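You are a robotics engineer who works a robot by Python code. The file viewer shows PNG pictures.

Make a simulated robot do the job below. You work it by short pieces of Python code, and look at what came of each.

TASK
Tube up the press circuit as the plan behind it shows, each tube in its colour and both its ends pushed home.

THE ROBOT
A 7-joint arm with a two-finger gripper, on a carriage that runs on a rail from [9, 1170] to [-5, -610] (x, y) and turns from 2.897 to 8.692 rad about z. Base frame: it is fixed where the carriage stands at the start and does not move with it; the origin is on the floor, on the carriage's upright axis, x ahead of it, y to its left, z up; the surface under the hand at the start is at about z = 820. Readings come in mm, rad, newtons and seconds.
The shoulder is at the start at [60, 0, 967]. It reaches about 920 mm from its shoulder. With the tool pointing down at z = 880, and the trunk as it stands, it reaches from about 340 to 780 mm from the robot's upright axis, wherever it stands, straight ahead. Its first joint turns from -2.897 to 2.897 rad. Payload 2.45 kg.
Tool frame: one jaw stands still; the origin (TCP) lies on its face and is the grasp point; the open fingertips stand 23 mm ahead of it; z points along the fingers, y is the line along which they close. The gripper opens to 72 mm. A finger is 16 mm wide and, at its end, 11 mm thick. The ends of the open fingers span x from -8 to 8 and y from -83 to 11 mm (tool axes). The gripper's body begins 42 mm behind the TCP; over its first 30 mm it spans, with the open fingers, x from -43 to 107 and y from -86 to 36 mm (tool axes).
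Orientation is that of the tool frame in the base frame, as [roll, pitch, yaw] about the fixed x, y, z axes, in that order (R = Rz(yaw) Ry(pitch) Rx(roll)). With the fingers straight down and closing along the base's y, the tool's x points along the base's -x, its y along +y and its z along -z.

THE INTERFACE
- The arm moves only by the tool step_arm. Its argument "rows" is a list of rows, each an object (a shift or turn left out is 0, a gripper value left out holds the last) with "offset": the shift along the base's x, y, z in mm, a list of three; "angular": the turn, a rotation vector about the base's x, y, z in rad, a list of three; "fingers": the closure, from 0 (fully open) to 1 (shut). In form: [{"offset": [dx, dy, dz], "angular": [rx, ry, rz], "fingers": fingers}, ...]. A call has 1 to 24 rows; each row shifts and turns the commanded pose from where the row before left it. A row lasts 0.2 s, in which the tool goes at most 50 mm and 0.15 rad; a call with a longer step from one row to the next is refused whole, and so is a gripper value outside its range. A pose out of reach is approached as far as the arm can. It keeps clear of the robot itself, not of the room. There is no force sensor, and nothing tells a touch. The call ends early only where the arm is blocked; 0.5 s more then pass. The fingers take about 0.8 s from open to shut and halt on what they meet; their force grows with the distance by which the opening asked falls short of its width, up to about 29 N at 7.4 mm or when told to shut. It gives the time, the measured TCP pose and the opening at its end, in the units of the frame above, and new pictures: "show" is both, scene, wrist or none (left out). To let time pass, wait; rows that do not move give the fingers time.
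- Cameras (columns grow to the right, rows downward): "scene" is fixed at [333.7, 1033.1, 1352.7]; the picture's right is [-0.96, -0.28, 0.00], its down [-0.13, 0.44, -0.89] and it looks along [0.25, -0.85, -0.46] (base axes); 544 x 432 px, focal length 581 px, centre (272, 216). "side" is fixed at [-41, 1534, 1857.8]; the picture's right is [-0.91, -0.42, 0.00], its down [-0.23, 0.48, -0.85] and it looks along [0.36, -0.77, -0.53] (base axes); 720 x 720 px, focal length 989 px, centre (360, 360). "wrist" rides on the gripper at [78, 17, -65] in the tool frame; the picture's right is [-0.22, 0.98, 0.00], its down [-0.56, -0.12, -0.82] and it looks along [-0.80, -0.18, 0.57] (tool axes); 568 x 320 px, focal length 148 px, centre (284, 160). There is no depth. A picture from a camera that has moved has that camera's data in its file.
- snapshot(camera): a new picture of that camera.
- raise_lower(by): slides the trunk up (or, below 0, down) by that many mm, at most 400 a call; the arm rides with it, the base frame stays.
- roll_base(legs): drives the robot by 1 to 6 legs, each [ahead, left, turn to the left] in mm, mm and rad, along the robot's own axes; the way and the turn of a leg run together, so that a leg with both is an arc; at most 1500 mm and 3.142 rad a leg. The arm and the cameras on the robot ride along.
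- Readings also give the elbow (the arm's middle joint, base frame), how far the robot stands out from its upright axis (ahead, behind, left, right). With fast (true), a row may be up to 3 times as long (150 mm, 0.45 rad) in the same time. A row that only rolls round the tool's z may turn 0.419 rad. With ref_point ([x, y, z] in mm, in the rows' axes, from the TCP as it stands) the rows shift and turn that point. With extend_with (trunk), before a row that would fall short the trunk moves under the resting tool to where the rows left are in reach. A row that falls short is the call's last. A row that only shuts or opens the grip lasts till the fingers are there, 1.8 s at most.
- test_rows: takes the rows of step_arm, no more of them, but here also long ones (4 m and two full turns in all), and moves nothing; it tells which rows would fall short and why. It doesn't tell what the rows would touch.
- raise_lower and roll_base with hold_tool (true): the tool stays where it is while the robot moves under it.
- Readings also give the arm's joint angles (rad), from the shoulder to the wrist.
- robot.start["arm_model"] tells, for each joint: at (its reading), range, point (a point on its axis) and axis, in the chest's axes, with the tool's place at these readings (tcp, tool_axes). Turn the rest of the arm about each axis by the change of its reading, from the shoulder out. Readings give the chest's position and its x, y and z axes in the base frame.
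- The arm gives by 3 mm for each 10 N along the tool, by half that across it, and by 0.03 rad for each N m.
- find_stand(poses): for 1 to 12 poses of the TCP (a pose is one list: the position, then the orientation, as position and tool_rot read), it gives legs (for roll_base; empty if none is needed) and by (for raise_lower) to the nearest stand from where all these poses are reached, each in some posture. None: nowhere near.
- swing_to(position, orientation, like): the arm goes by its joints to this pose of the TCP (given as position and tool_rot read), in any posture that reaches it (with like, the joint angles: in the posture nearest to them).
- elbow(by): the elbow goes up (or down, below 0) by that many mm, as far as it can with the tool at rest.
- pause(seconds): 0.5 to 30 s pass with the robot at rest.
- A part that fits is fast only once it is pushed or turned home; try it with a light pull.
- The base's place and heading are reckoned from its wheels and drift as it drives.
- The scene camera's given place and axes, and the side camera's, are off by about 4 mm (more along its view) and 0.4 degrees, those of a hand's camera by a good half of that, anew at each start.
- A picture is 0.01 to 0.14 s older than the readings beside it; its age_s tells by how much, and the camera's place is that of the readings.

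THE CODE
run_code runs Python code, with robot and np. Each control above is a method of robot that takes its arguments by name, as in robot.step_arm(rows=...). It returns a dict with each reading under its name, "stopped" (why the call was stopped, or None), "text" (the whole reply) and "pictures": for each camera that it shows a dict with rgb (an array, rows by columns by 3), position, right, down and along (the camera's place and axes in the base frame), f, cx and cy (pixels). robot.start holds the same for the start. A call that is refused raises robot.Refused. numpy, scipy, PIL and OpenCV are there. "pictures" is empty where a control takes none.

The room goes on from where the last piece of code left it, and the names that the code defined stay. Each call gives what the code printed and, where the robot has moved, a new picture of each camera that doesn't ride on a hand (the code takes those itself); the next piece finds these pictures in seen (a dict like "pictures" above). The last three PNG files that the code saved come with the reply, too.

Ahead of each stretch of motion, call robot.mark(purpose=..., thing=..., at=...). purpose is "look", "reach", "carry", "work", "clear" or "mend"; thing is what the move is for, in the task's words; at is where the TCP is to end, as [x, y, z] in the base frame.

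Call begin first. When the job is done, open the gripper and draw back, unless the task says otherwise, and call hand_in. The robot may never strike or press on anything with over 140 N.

Request:
begin()

```text
The code runs in /workdir/runs/start0.
time_s: 0.0
position: [392.0, -127.2, 1105.2]
tool_rot: [3.141, 0.0, 3.141]
width: 72.0
joint angles: [0.442, 0.005, 0.075, 1.948, -0.401, 1.407, -0.766]
elbow: [96.0, -12.2, 1372.8]
trunk travel left (down, up): [-450.0, 140.0]
robot x, y, heading: [-1.2, -0.1, 0.004]
stands out: [456.0, 228.0, 1381.0, 821.0]
chest position: [-0.6, 0.3, 967.7]
chest axes: [[1.0, 0.0, 0.0], [0.0, 1.0, 0.0], [0.0, 0.0, 1.0]]
at 0 s; pictures: scene, side
```

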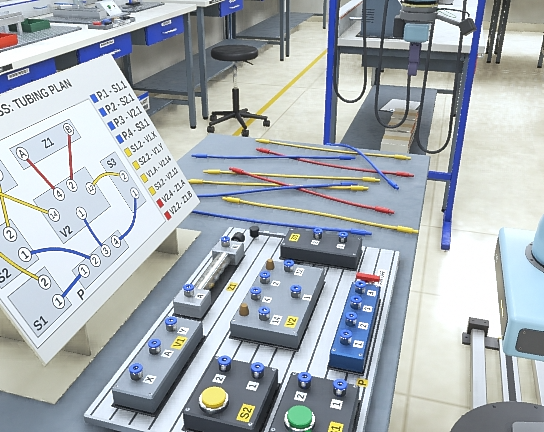

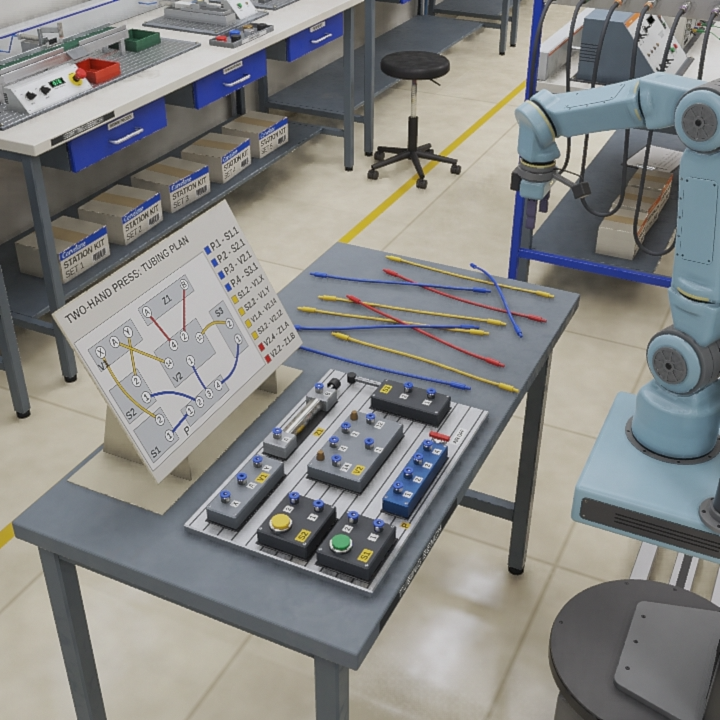

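```python
import json, cv2
from PIL import Image
print(robot.start.keys())
print({k:v for k,v in robot.start.items() if k not in('pictures','text')})
for k,p in robot.start['pictures'].items():
    print(k,{a:b for a,b in p.items() if a!='rgb'})
w=robot.snapshot(camera='wrist')
print(w.keys()); print(w['text'])
p=w['pictures']['wrist'];print({a:b for a,b in p.items() if a!='rgb'})
def save(img,name,crop=None,s=1):
    im=Image.fromarray(img)
    if crop: im=im.crop(crop)
    im=im.resize((int(im.width*s),int(im.height*s)),Image.BICUBIC)
    im.save(name)
save(p['rgb'],'w.png',s=2.5)
sd=robot.start['pictures']['side']; sc=robot.start['pictures']['scene']
save(sd['rgb'],'a.png',(40,190,320,490),4)
save(sc['rgb'],'b.png',(0,40,220,380),4)
```

```text
dict_keys(['stopped', 'text', 'time_s', 'position', 'tool_rot', 'width', 'joint angles', 'elbow', 'trunk travel left (down, up)', 'robot x, y, heading', 'stands out', 'chest position', 'chest axes', 'pictures', 'arm_model'])
{'stopped': None, 'time_s': 0.0, 'position': [392.0, -127.2, 1105.2], 'tool_rot': [3.141, 0.0, 3.141], 'width': 72.0, 'joint angles': [0.442, 0.005, 0.075, 1.948, -0.401, 1.407, -0.766], 'elbow': [96.0, -12.2, 1372.8], 'trunk travel left (down, up)': [-450.0, 140.0], 'robot x, y, heading': [-1.2, -0.1, 0.004], 'stands out': [456.0, 228.0, 1381.0, 821.0], 'chest position': [-0.6, 0.3, 967.7], 'chest axes': [[1.0, 0.0, 0.0], [0.0, 1.0, 0.0], [0.0, 0.0, 1.0]], 'arm_model': {'at': [0.44104, 0.00506, 0.07557, 1.94726, -0.40177, 1.40726, -0.76655], 'range': [[-2.86234, 2.86234], [-1.46608, 2.05949], [-2.56563, 2.56563], [0.03491, 2.56563], [-2.86234, 2.86234], [-2.86234, 2.86234], [-3.00197, 3.00197]], 'point': [[60.0, 0.0, -168.4], [60.0, 0.0, 0.0], [60.6, -0.2, 121.8], [97.6, -14.5, 405.7], [200.8, -54.0, 402.6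], [391.9, -127.1, 320.6], [391.9, -127.1, 250.6]], 'axis': [[0.0, 0.0, -1.0], [0.4268, 0.9043, 0.0], [0.0045, -0.0021, 1.0], [0.3574, 0.934, 0.0004], [0.8669, -0.3316, -0.3723], [0.6007, 0.6237, -0.5002], [0.0, 0.0, -1.0]], 'slides': [False, False, False, False, False, False, False], 'tcp': [391.9, -127.1, 139.0], 'tool_axes': [[-1.0, 0.0, 0.0], [0.0, 1.0, -0.0001], [0.0, 0.0, -1.0]]}}
scene {'position': array([ 333.7, 1033.1, 1352.7]), 'right': array([-0.9588, -0.2842,  0.    ]), 'down': array([-0.1306,  0.4406, -0.8881]), 'along': array([ 0.2524, -0.8515, -0.4596]), 'f': 580.8, 'cx': 272.0, 'cy': 216.0, 'age_s': 0.055}
wrist {'position': array([ 313.9, -110.8, 1171.8]), 'right': array([0.2179, 0.976 , 0.001 ]), 'down': array([ 0.5596, -0.1258,  0.8192]), 'along': array([ 0.7997, -0.1779, -0.5735]), 'f': 148.0, 'cx': 284.0, 'cy': 160.0, 'age_s': 0.046}
side {'position': array([ -41. , 1534. , 1857.8]), 'right': array([-0.9069, -0.4214,  0.    ]), 'down': array([-0.225 ,  0.4841, -0.8456]), 'along': array([ 0.3563, -0.7668, -0.5338]), 'f': 989.1, 'cx': 360.0, 'cy': 360.0, 'age_s': 0.073}
dict_keys(['stopped', 'text', 'taken', 'pictures'])
taken
{'position': array([ 313.9, -110.8, 1171.8]), 'right': array([0.2179, 0.976 , 0.001 ]), 'down': array([ 0.5596, -0.1258,  0.8192]), 'along': array([ 0.7997, -0.1779, -0.5735]), 'f': 148.0, 'cx': 284.0, 'cy': 160.0, 'age_s': 0.046}
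at 0 s; pictures: w.png, a.png, b.png
```

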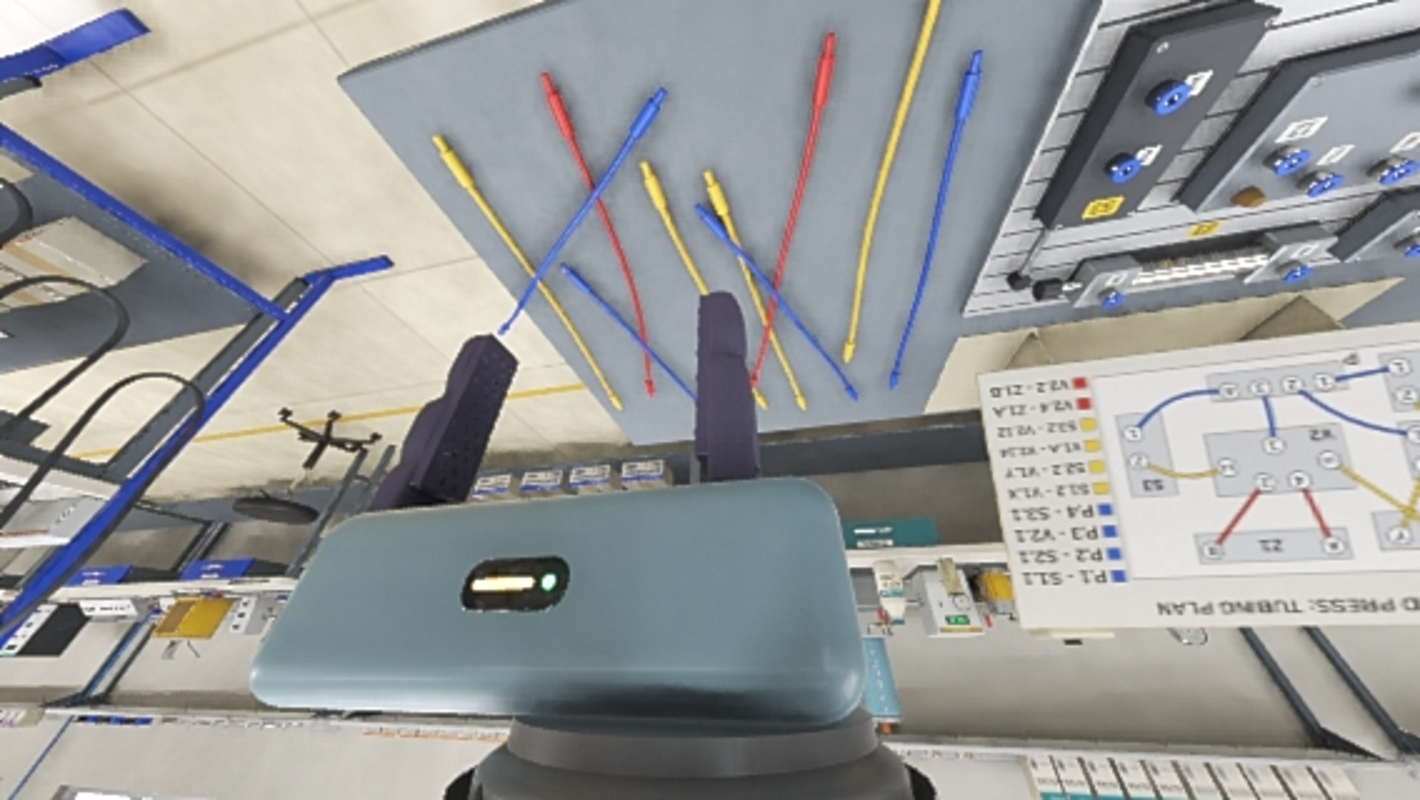

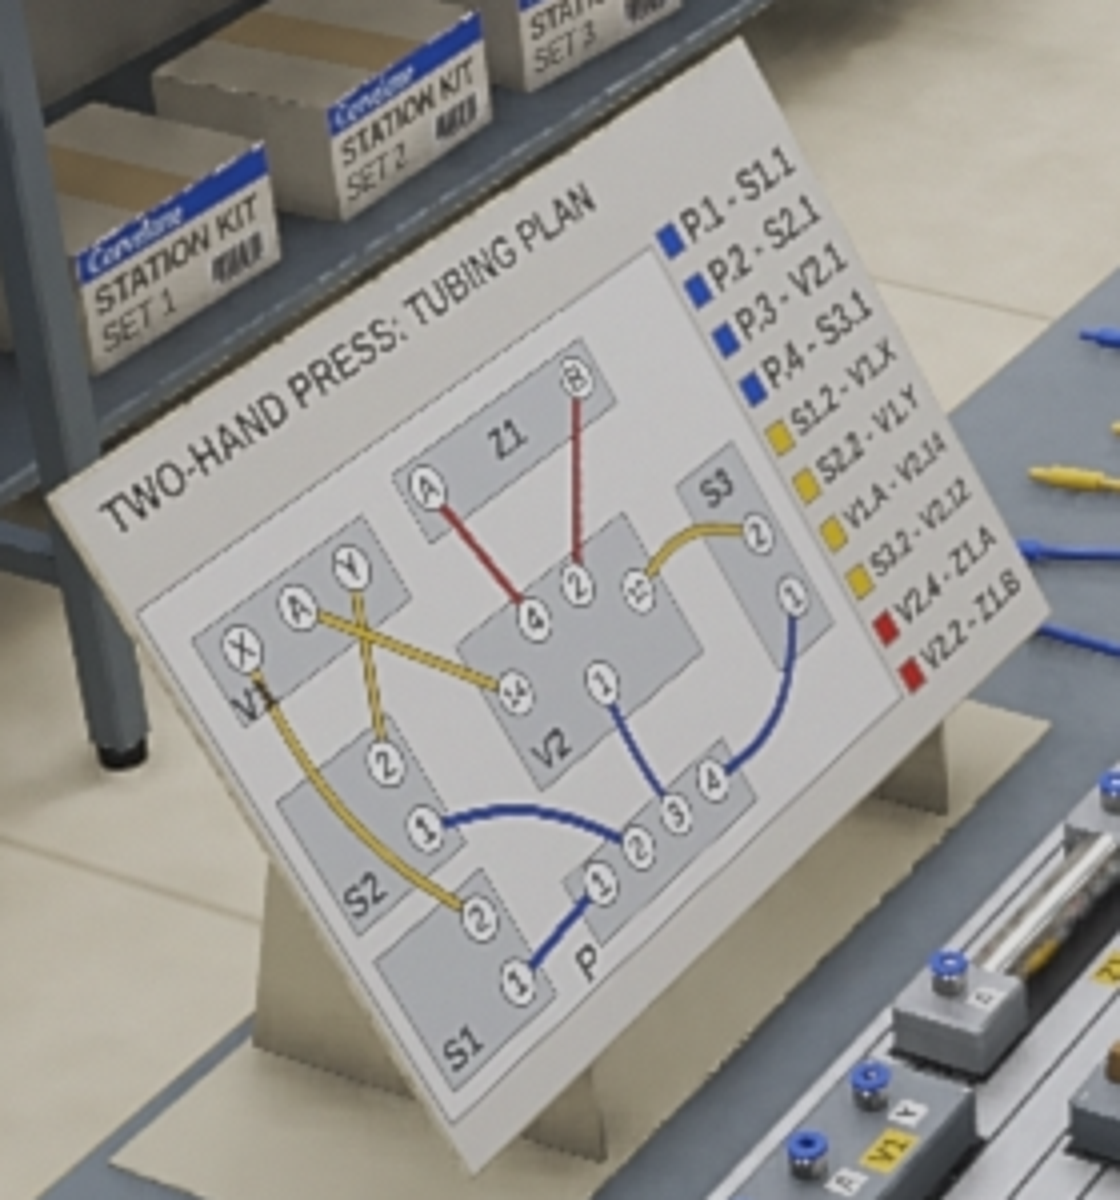

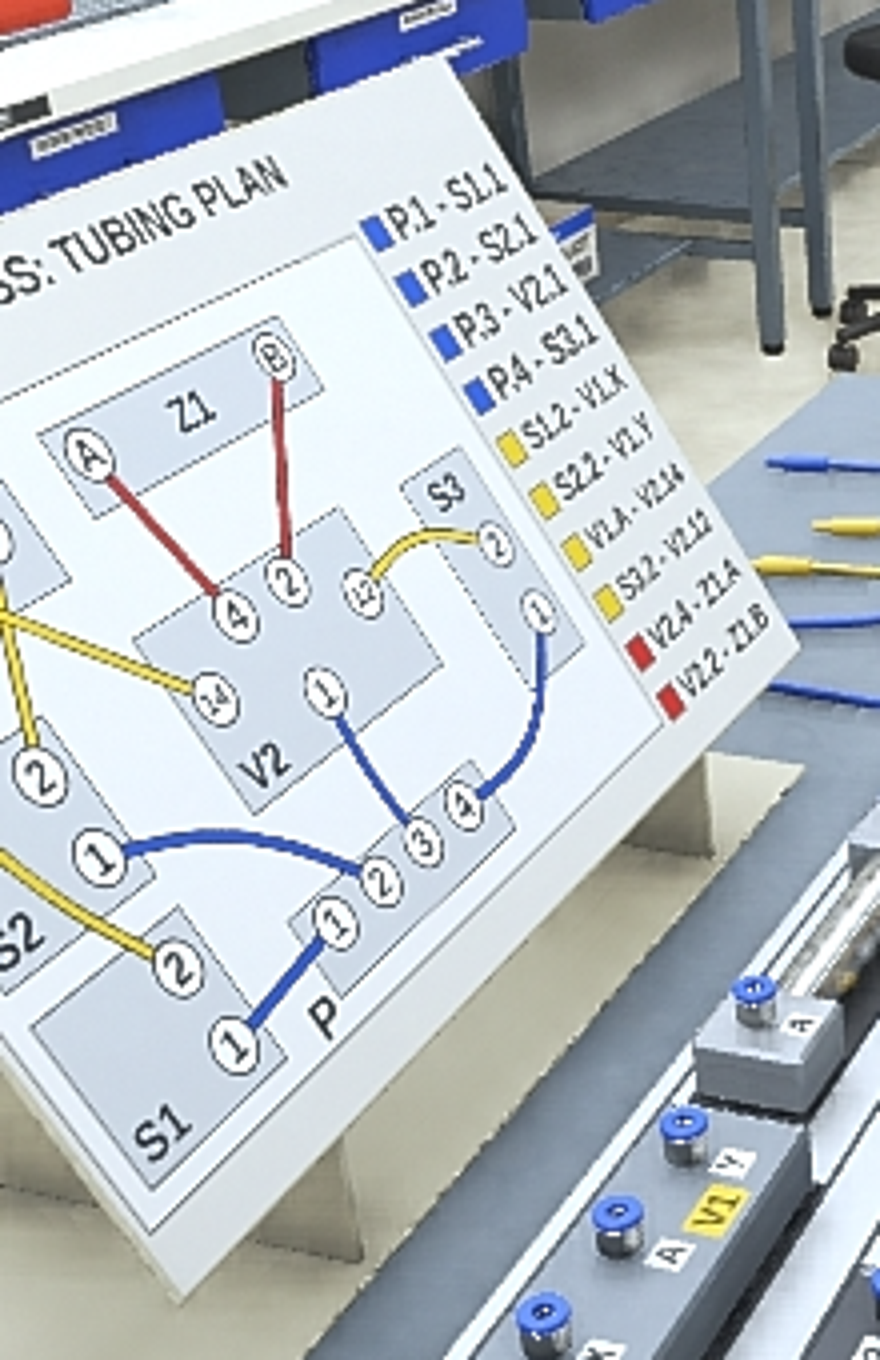

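```python
save(sd['rgb'],'a.png',(180,360,500,600),4.5)
save(sc['rgb'],'b.png',(80,210,410,432),4.5)
save(sd['rgb'],'c.png',(280,235,580,405),5)
```

```text
at 0 s; pictures: a.png, b.png, c.png
```

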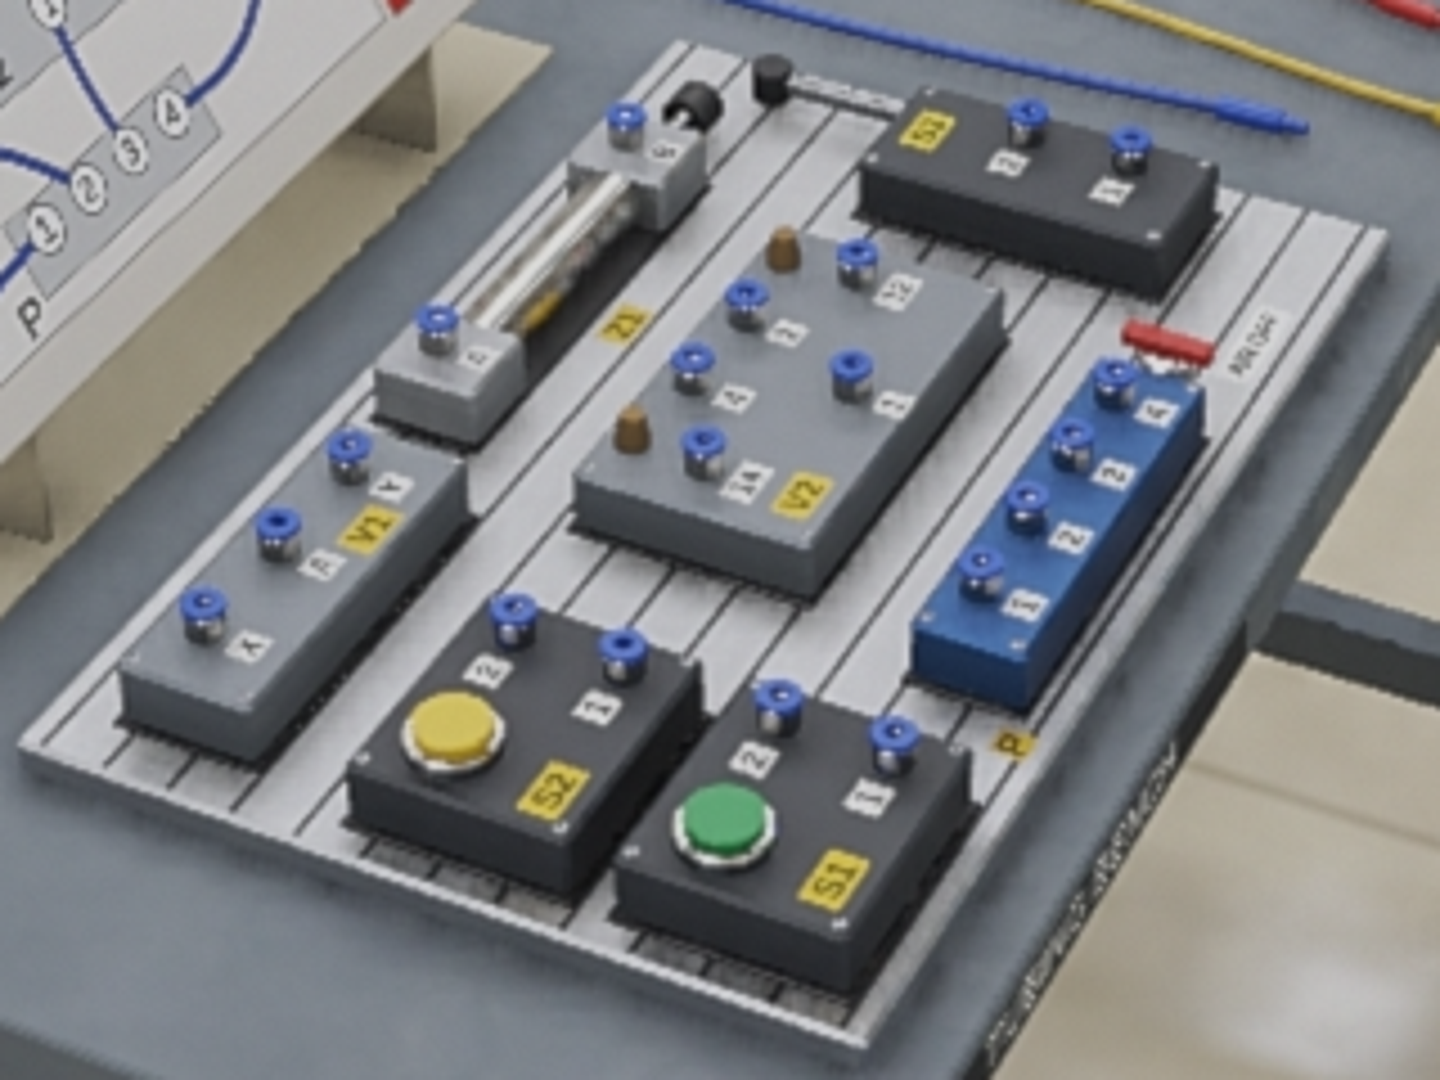

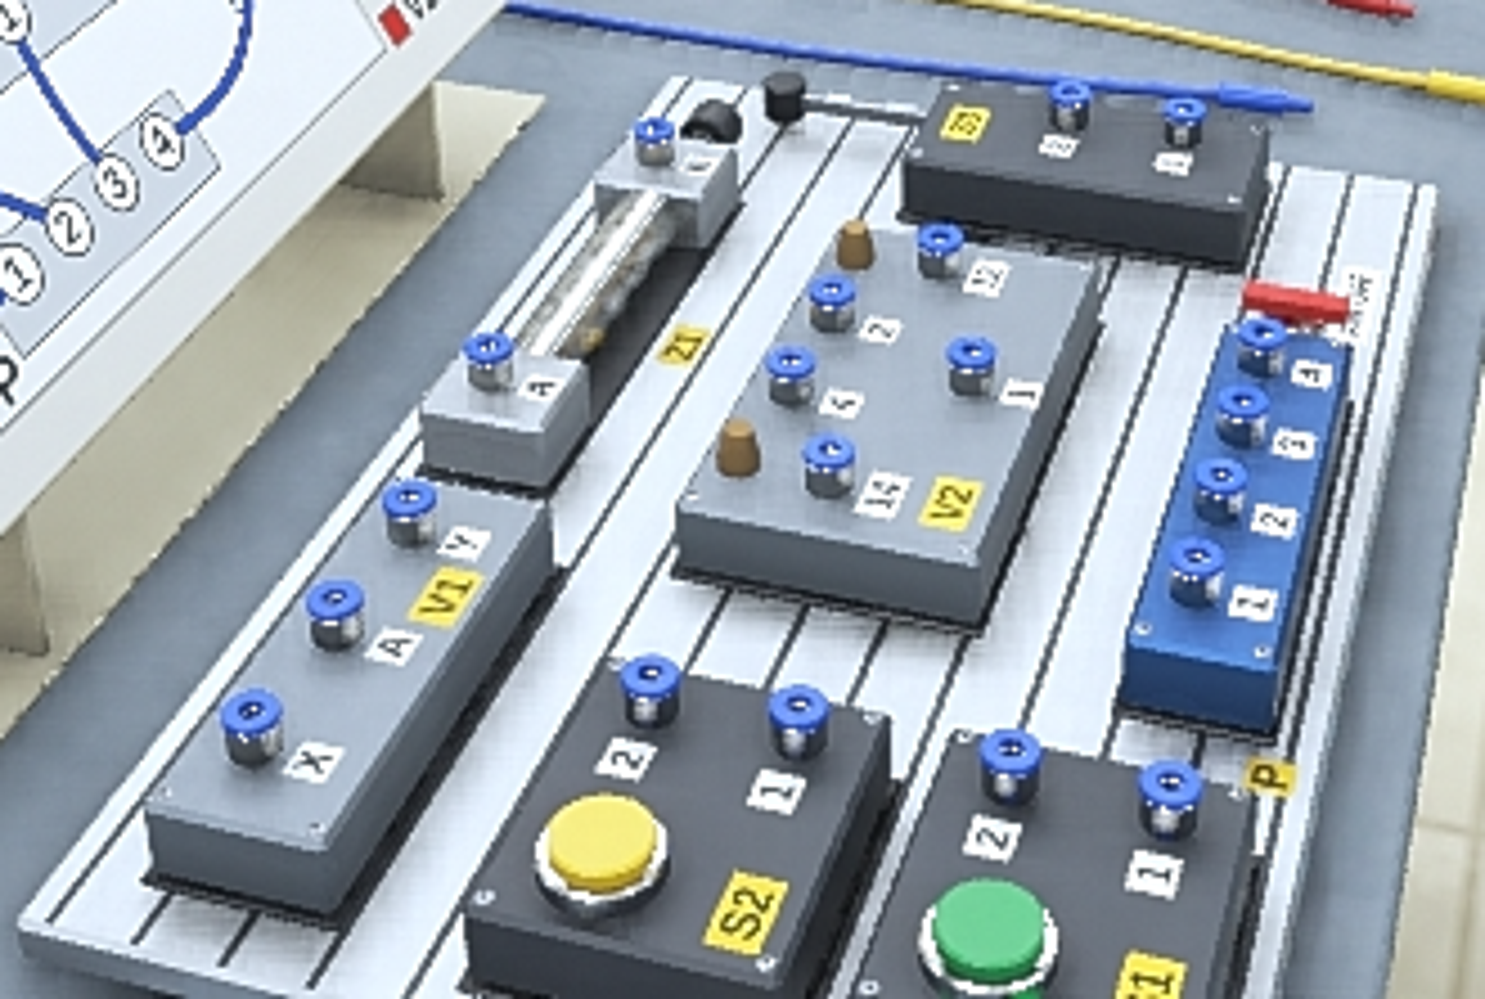

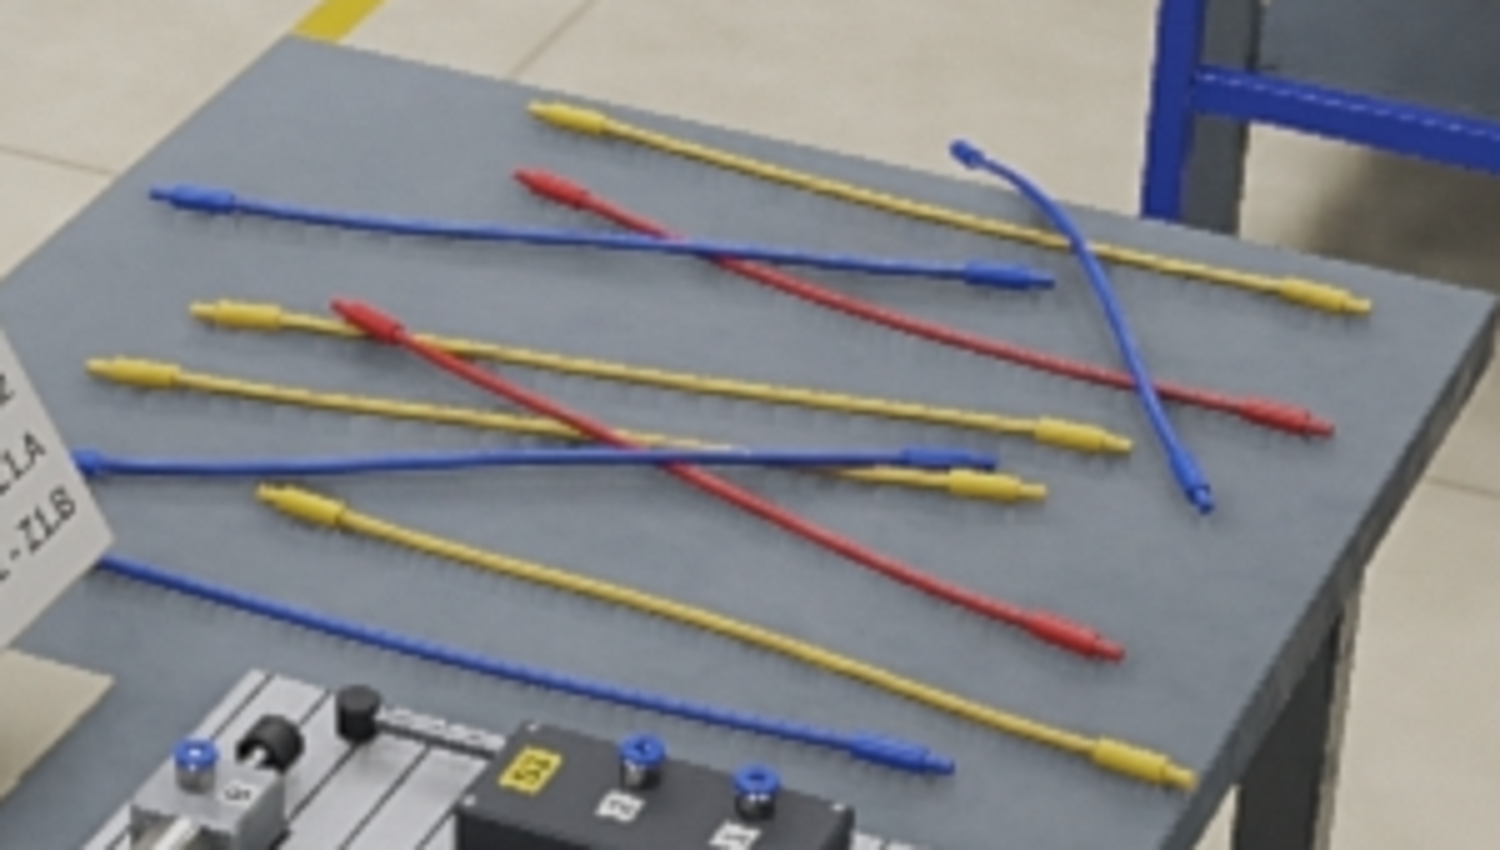

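```python
from scipy.spatial.transform import Rotation as Rot
from scipy.optimize import least_squares
def proj(c,P):
    P=np.atleast_2d(np.asarray(P,float))-c['position']
    z=P@c['along']
    return np.stack([c['cx']+c['f']*(P@c['right'])/z,c['cy']+c['f']*(P@c['down'])/z],-1)
def ray(c,uv):
    d=c['along']+c['right']*(uv[0]-c['cx'])/c['f']+c['down']*(uv[1]-c['cy'])/c['f']
    return d/np.linalg.norm(d)
def onz(c,uv,z):
    d=ray(c,uv); return c['position']+d*(z-c['position'][2])/d[2]
def tri(obs):
    A=np.zeros((3,3));b=np.zeros(3)
    for c,uv in obs:
        d=ray(c,uv);M=np.eye(3)-np.outer(d,d);A+=M;b+=M@c['position']
    P=np.linalg.solve(A,b)
    return P,[np.round(proj(c,P)[0]-uv,2) for c,uv in obs]
def snap(cam,n=1):
    ps=[robot.snapshot(camera=cam)['pictures'][cam] for i in range(n)]
    p=dict(ps[-1]); p['rgb']=np.round(np.mean([q['rgb'].astype(float) for q in ps],0)).astype(np.uint8)
    return p
SD0=snap('side',8);SC0=snap('scene',8);W0=snap('wrist',8)
fs={'P1':(981,568),'P2':(1026,498),'P3':(1072,436),'P4':(1116,376),'S11':(894,735),'S12':(779,696),'S21':(623,646),'S22':(513,609),'V1X':(203,604),'V1A':(278,522),'V1Y':(349,444),'ZA':(437,319),'ZB':(626,116),'V214':(703,442),'V24':(692,357),'V22':(746,294),'V212':(857,253),'V21':(851,365),'S32':(1027,114),'S31':(1131,141)}
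fc={'P1':(1197,555),'P2':(1220,474),'P3':(1242,401),'P4':(1262,334),'S11':(1169,783),'S12':(1010,750),'S21':(798,705),'S22':(650,675),'V1X':(251,708),'V1A':(335,598),'V1Y':(409,496),'ZA':(488,347),'ZB':(654,130),'V214':(829,451),'V24':(791,361),'V22':(832,291),'V212':(940,237),'V21':(971,353),'S32':(1070,95),'S31':(1184,111)}
US={k:np.array(v)/4.5+[180,360] for k,v in fs.items()}
UC={k:np.array(v)/4.5+[80,210] for k,v in fc.items()}
for k in US:
    P,e=tri([(SD0,US[k]),(SC0,UC[k])]);print(k,P.round(1),e)
print(np.std(SD0['rgb'].astype(float)-sd['rgb']),np.std(SC0['rgb'].astype(float)-sc['rgb']))
save(SC0['rgb'],'a.png',(170,125,440,250),5.5)
save(W0['rgb'],'b.png',(150,0,420,190),5.5)
save(W0['rgb'],'c.png',(370,0,568,140),7)
```

```text
P1 [414.9 410.9 856.7] [array([0.  , 0.94]), array([-0.1 , -1.07])]
P2 [415.3 368.5 856.3] [array([0.08, 1.24]), array([-0.23, -1.38])]
P3 [415.5 323.8 853. ] [array([0.14, 1.05]), array([-0.25, -1.12])]
P4 [415.6 279.3 850.1] [array([0.17, 0.9 ]), array([-0.26, -0.93])]
S11 [404.5 510.7 862.2] [array([-0.42,  1.84]), array([ 0.26, -2.38])]
S12 [448.  507.9 860.3] [array([-0.48,  2.12]), array([ 0.32, -2.73])]
S21 [509.8 502.1 855.3] [array([-0.45,  2.12]), array([ 0.31, -2.67])]
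S22 [556.2 495.5 849.6] [array([-0.49,  2.4 ]), array([ 0.34, -2.99])]
V1X [642.  561.4 872. ] [array([-1.9 ,  2.22]), array([ 2.25, -3.09])]
V1A [710.5 403.7 768.1] [array([-0.03,  2.25]), array([-0.16, -2.53])]
V1Y [707.6 351.9 772.2] [array([0.45, 1.38]), array([-0.62, -1.44])]
ZA [704.1 285.6 792.1] [array([0.28, 0.45]), array([-0.35, -0.42])]
ZB [684.3 156.2 818.3] [array([0.05, 0.08]), array([-0.07, -0.05])]
V214 [542.5 371.1 840.9] [array([0.23, 1.56]), array([-0.42, -1.72])]
V24 [573.1 317.6 834.3] [array([0.38, 1.31]), array([-0.54, -1.38])]
V22 [572.7 270.8 833.6] [array([0.41, 1.1 ]), array([-0.53, -1.12])]
V212 [541.5 235.4 840.4] [array([0.3 , 0.79]), array([-0.38, -0.77])]
V21 [511.2 307.6 843.2] [array([0.31, 1.37]), array([-0.47, -1.44])]
S32 [518.6 117.  841. ] [array([0.28, 0.59]), array([-0.32, -0.54])]
S31 [471.1 121.4 843.7] [array([0.28, 0.69]), array([-0.33, -0.64])]
0.8639490535051949 0.9479518638289764
at 0 s; pictures: a.png, b.png, c.png
```

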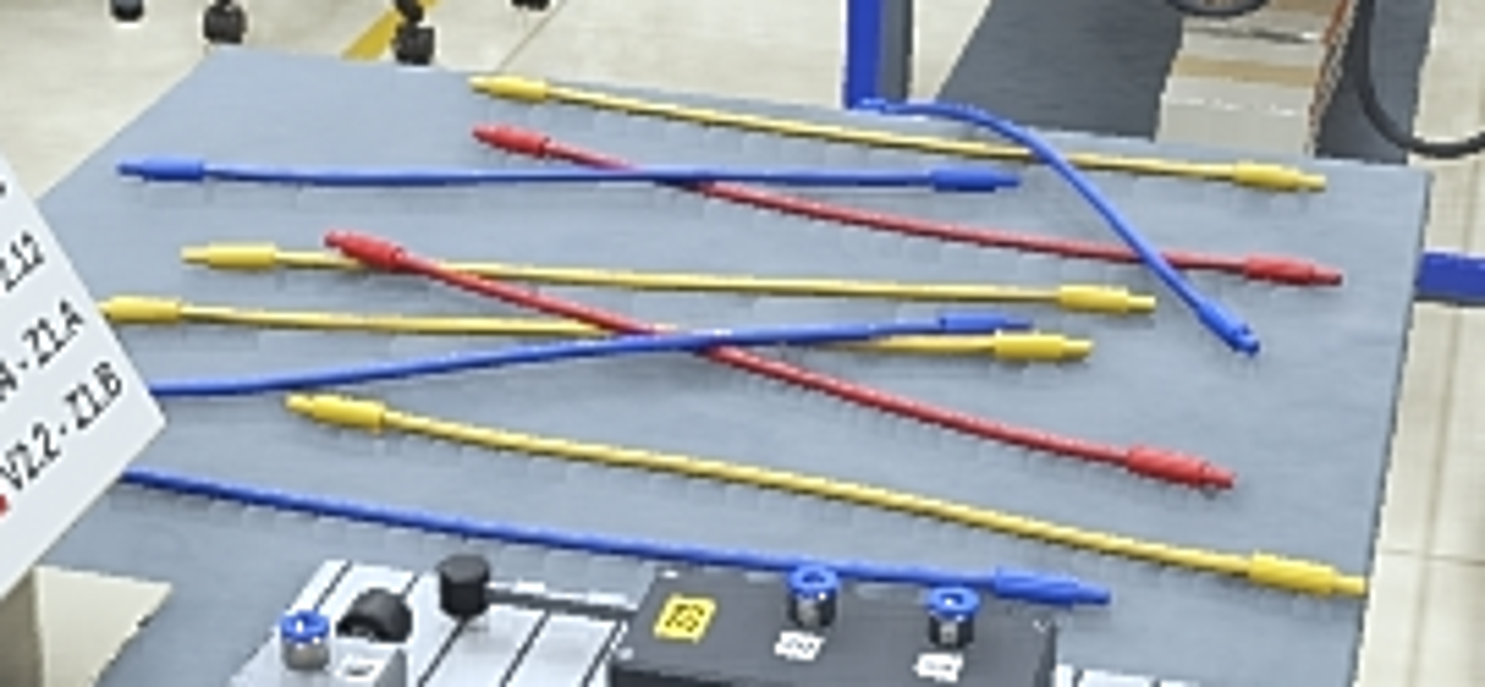

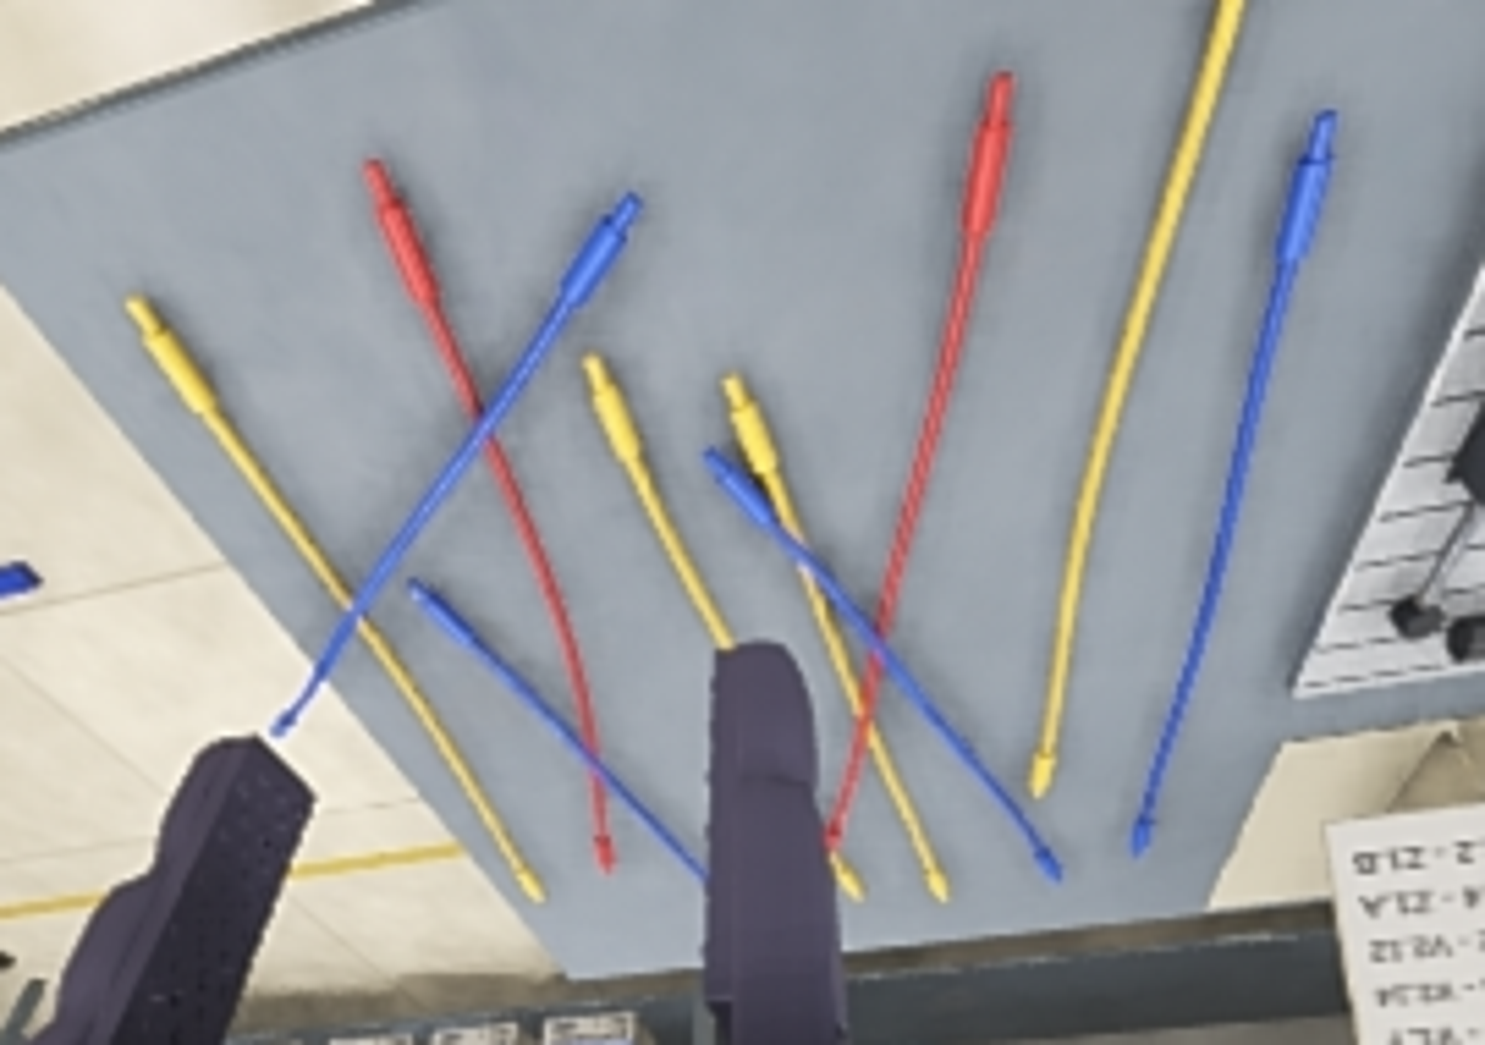

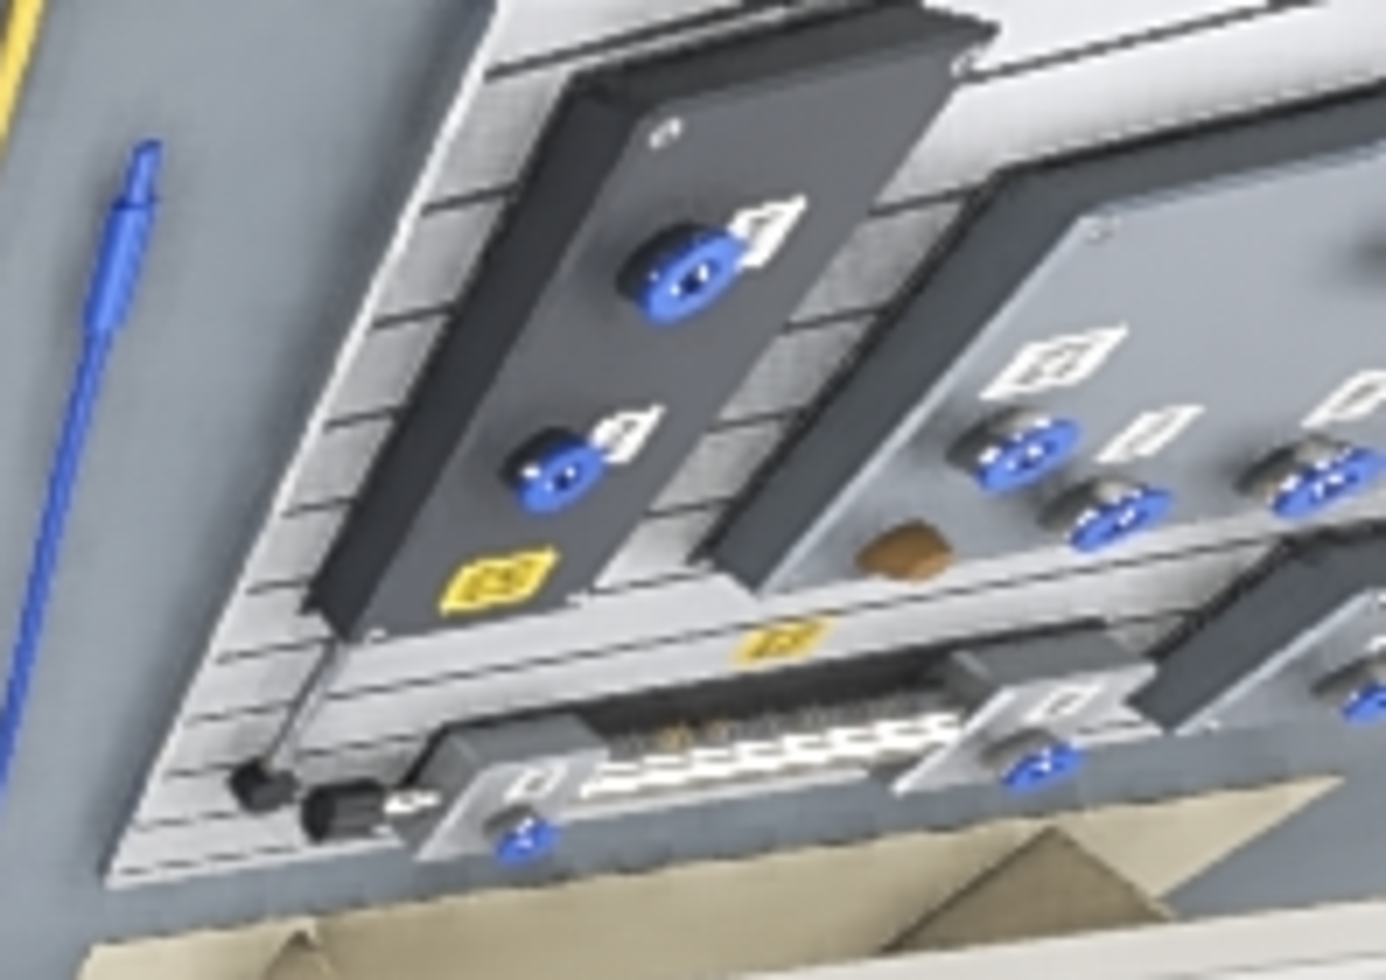

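```python
ts={'Y1f':(529,108),'Y1n':(1370,307),'Bdf':(952,146),'Bdn':(1208,510),'R1f':(515,176),'R1n':(1333,431),'B2f':(150,193),'B2n':(1054,283),'Y2f':(191,310),'Y2n':(1131,446),'R2f':(332,305),'R2n':(1123,655),'Y3f':(87,366),'Y3n':(1047,492),'B3n':(998,462),'Y4f':(258,490),'Y4n':(1195,780),'B4n':(954,767),'Tf':(290,35),'Tn':(1497,293)}
tc={'Y1f':(471,83),'Y1n':(1325,183),'Bdn':(1256,350),'R1f':(474,132),'R1n':(1341,278),'B2f':(118,168),'B2n':(1019,183),'Y2f':(182,255),'Y2n':(1155,303),'R2f':(326,238),'R2n':(1234,481),'Y3n':(1092,348),'B3n':(1033,324),'Y4f':(287,402),'Y4n':(1366,586),'B4n':(1111,597),'Tf':(218,47),'Tn':(1428,172)}
tw={'Y1f':(541,900),'Y1n':(132,297),'Bdf':(275,736),'Bdn':(635,196),'R1f':(608,873),'R1n':(372,160),'B2n':(412,581),'Y2f':(860,899),'Y2n':(590,355),'R2n':(1003,73),'Y3f':(942,902),'Y3n':(730,374),'B3f':(1060,881),'B3n':(707,451),'Y4f':(1037,797),'B4f':(1136,856),'B4n':(1327,112),'Tf':(569,977)}
fw={'S31':(692,277),'S32':(562,477),'V212':(1030,455),'V22':(1122,518),'V24':(1328,482),'ZB':(528,841),'ZA':(1043,767)}
OS=dict(US);OC=dict(UC);OW={}
for k,v in ts.items():OS[k]=np.array(v)/5+[280,235]
for k,v in tc.items():OC[k]=np.array(v)/5.5+[170,125]
for k,v in tw.items():OW[k]=np.array(v)/5.5+[150,0]
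for k,v in fw.items():OW[k]=np.array(v)/7+[370,0]
OW['Tn']=np.array([338,78])/2.5
def adj(c,x):
    d=dict(c);R=Rot.from_rotvec(x[3:6]).as_matrix()
    d['position']=c['position']+x[:3]
    for a in('right','down','along'):d[a]=R@c[a]
    return d
names=sorted(set(OS)|set(OC)|set(OW))
FIT=list(US)
def init(k):
    z=875 if k in FIT else 824
    for c,O in((SD0,OS),(W0,OW)):
        if k in O:return onz(c,O[k],z)
x0=np.r_[np.zeros(18),875,820,np.concatenate([init(k) for k in names])]
def res(x):
    cams=[adj(SD0,x[:6]),adj(SC0,x[6:12]),adj(W0,x[12:18])]
    P=dict(zip(names,x[20:].reshape(-1,3)));r=[]
    for c,O in zip(cams,(OS,OC,OW)):
        for k in O:r+=list((proj(c,P[k])[0]-O[k])/(0.25 if k in FIT else 0.5))
    r+=list(x[:3]/4)+list(x[3:6]/.005)+list(x[6:9]/4)+list(x[9:12]/.005)+list(x[12:15]/2)+list(x[15:18]/.004)
    for k in names:
        if k in FIT:r.append((P[k][2]-x[18])/(0.5 if k[0]!='Z' else 10))
        elif k[0]=='T':r.append((P[k][2]-x[19])/1)
        elif k!='Bdf':r.append((P[k][2]-x[19]-5)/2)
    r.append((x[19]-820)/4)
    return np.array(r)
s=least_squares(res,x0,loss='soft_l1');x=s.x
print(x[:20].round(4),np.sqrt(np.mean(s.fun**2)))
PT=dict(zip(names,x[20:].reshape(-1,3)))
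cams=[adj(SD0,x[:6]),adj(SC0,x[6:12]),adj(W0,x[12:18])]
for k in names:print(k,PT[k].round(1),[ (proj(c,PT[k])[0]-O[k]).round(1) for c,O in zip(cams,(OS,OC,OW)) if k in O])
for t in['Y1','Y2','Y3','Y4','R1','R2','Bd','B2','B3','B4']:print(t,np.linalg.norm(PT[t+'f']-PT[t+'n']).round(0))
XBA=x.copy()
```

```text
[-9.836000e-01 -8.435000e-01  1.698000e-01  2.000000e-04  4.800000e-03
  9.100000e-03  2.130700e+00  6.299000e-01 -3.469100e+00 -6.300000e-03
 -1.800000e-03 -3.200000e-03 -2.328000e-01  5.080000e-02  1.141800e+00
 -7.000000e-04 -9.000000e-04 -8.000000e-04  8.722172e+02  8.183628e+02] 0.5242430410757937
B2f [ 913.8 -221.8  823.3] [array([-0.1, -0. ]), array([0.2, 0. ])]
B2n [ 516.9 -319.9  823. ] [array([0., 0.]), array([ 0. , -0.1]), array([0., 0.])]
B3f [856.5  16.5 823.4] [array([-0.,  0.])]
B3n [ 486.5 -162.4  823.5] [array([ 0.1, -0.1]), array([-0.2,  0.1]), array([ 0. , -0.1])]
B4f [835.5  66.8 823.4] [array([-0.,  0.])]
B4n [425.7  57.4 822.8] [array([0.1, 0.1]), array([-0.3, -0.3]), array([-0. , -0.1])]
Bdf [ 625.3 -494.   786.5] [array([0.1, 0.1]), array([0. , 0.2])]
Bdn [ 397.5 -165.   822.6] [array([-0. , -0.2]), array([-0.3, -0.1]), array([ 0. , -0.2])]
P1 [412.8 430.1 872.3] [array([ 0., -1.]), array([-0. ,  0.4])]
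P2 [413.  389.9 872.3] [array([ 0.2, -0.2]), array([-0.1,  0.2])]
P3 [412.4 350.  872.2] [array([-0. , -0.3]), array([0.1, 0.2])]
P4 [411.9 310.3 872.1] [array([-0.2, -0.3]), array([0.2, 0.1])]
R1f [ 772.3 -310.8  823.2] [array([ 0.1, -0.3]), array([-0. ,  0.2]), array([ 0.1, -0. ])]
R1n [ 369.5 -246.8  823.6] [array([-0.1, -0. ]), array([-0.,  0.]), array([-0., -0.])]
R2f [ 792.3 -162.9  824.3] [array([ 0.2, -0.3]), array([-0.2,  0.7])]
R2n [393.7 -44.  822.9] [array([-0.1,  0.1]), array([-0.1, -0.2]), array([-0. , -0.1])]
S11 [403.9 522.6 872.1] [array([-0.1, -0. ]), array([ 0.1, -0. ])]
S12 [445.9 522.2 872.2] [array([-0.1,  0.2]), array([ 0.1, -0.1])]
S21 [504.1 521.8 872.2] [array([ 0., -0.]), array([-0.,  0.])]
S22 [546.3 521.5 872.3] [array([0.1, 0.2]), array([-0.1, -0.1])]
S31 [463.7 166.5 872. ] [array([-0.1,  0. ]), array([-0.1, -0.2]), array([ 0. , -0.1])]
S32 [508.  166.4 871.9] [array([ 0. , -0.1]), array([-0.2, -0.2]), array([ 0. , -0.2])]
Tf [ 936.  -407.6  817.8] [array([-0.2, -0.2]), array([1.3, 0. ]), array([0.4, 0.8])]
Tn [ 339.8 -400.7  818.4] [array([0. , 0.9]), array([ 0.3, -0.4]), array([0. , 0.3])]
V1A [642.6 516.2 872.2] [array([-0. ,  0.2]), array([ 0. , -0.1])]
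V1X [643.3 564.  872.2] [array([ 0. , -0.3]), array([0. , 0.2])]
V1Y [642.7 467.4 872.2] [array([-0. ,  0.1]), array([ 0. , -0.1])]
V21 [500.9 347.3 872.2] [array([0. , 0.2]), array([-0. , -0.1])]
V212 [528.5 282.6 872.6] [array([ 0.1, -0.1]), array([-0.1,  0.2]), array([-0., -0.])]
V214 [529.4 411.2 872.3] [array([0.1, 0. ]), array([-0.1, -0. ])]
V22 [554.7 324.9 872.3] [array([0.1, 0.3]), array([ 0. , -0.1]), array([0. , 0.1])]
V24 [555.1 368.7 872.5] [array([0.1, 0.2]), array([0., 0.]), array([-0. ,  0.2])]
Y1f [ 794.  -374.3  823.8] [array([-0., -0.]), array([0. , 0.1]), array([-0.1, -0. ])]
Y1n [ 384.9 -355.6  824.3] [array([0. , 0.3]), array([-0.2, -0.1]), array([-0.1, -0. ])]
Y2f [ 846.  -132.4  823.7] [array([-0. , -0.2]), array([-0. ,  0.1]), array([ 0. , -0.2])]
Y2n [ 441.  -197.8  823.7] [array([0.1, 0.1]), array([0.1, 0.1]), array([0. , 0.2])]
Y3f [863.6 -70.2 823.1] [array([-0.1, -0.2]), array([ 0.1, -0.4])]
Y3n [ 459.7 -146.2  823.7] [array([0.1, 0.3]), array([ 0.1, -0.1]), array([0. , 0.3])]
Y4f [751.   -8.1 823.7] [array([-0.2,  0.1]), array([ 0.1, -0.1]), array([-0.1, -0.2])]
Y4n [341.7  27.1 823.5] [array([0., 0.]), array([-0.,  0.])]
ZA [651.7 388.4 872.3] [array([-0.2,  0. ]), array([0.1, 0. ]), array([-0.,  0.])]
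ZB [650.6 237.9 872.2] [array([-0. ,  0.1]), array([ 0., -0.]), array([-0.,  0.])]
Y1 410.0
Y2 410.0
Y3 411.0
Y4 411.0
R1 408.0
R2 416.0
Bd 402.0
B2 409.0
B3 411.0
B4 410.0
at 0 s; pictures: none, as the robot has not moved
```

```python
CS=adj(SD0,XBA[:6]);CC=adj(SC0,XBA[6:12]);CW=adj(W0,XBA[12:18])
save(SD0['rgb'],'a.png',(490,80,630,240),8)
save(SC0['rgb'],'b.png',(370,0,470,90),12)
# board corners
bs={'tr':np.array([742,37])/4+[40,190],'br':np.array([1051,610])/4+[40,190],'tl':np.array([48,495])/4+[40,190],'bl':np.array([473,1172])/4+[40,190],'foot':np.array([1050,722])/4+[40,190]}
bc={'tr':np.array([445,57])/4+[0,40],'br':np.array([803,648])/4+[0,40],'bl':np.array([180,1303])/4+[0,40],'foot':np.array([805,765])/4+[0,40]}
bw={'tr':np.array([1022,627])/2.5,'br':np.array([976,373])/2.5,'foot':np.array([957,338])/2.5}
for k in bs:
    obs=[(CS,bs[k])]+([(CC,bc[k])] if k in bc else [])+([(CW,bw[k])] if k in bw else [])
    if len(obs)>1: print(k,tri(obs))
save(W0['rgb'],'c.png',(90,90,370,320),5)
```

```text
tr (array([ 888.63515987,  134.22682504, 1143.87959357]), [array([0.29, 0.83]), array([-0.35, -0.23]), array([-0.05,  0.4 ])])
br (array([737.80625692, 134.7081239 , 881.75349901]), [array([0.46, 0.58]), array([-0.18, -0.02]), array([-0.03,  0.38])])
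bl (array([726.43747724, 616.15587972, 900.55906705]), [array([-0.02,  1.07]), array([-0.09, -1.42])])
foot (array([739.96092674, 135.5496754 , 819.29981393]), [array([0.37, 0.21]), array([-0.08,  0.26]), array([-0.01,  0.31])])
at 0 s; pictures: a.png, b.png, c.png
```

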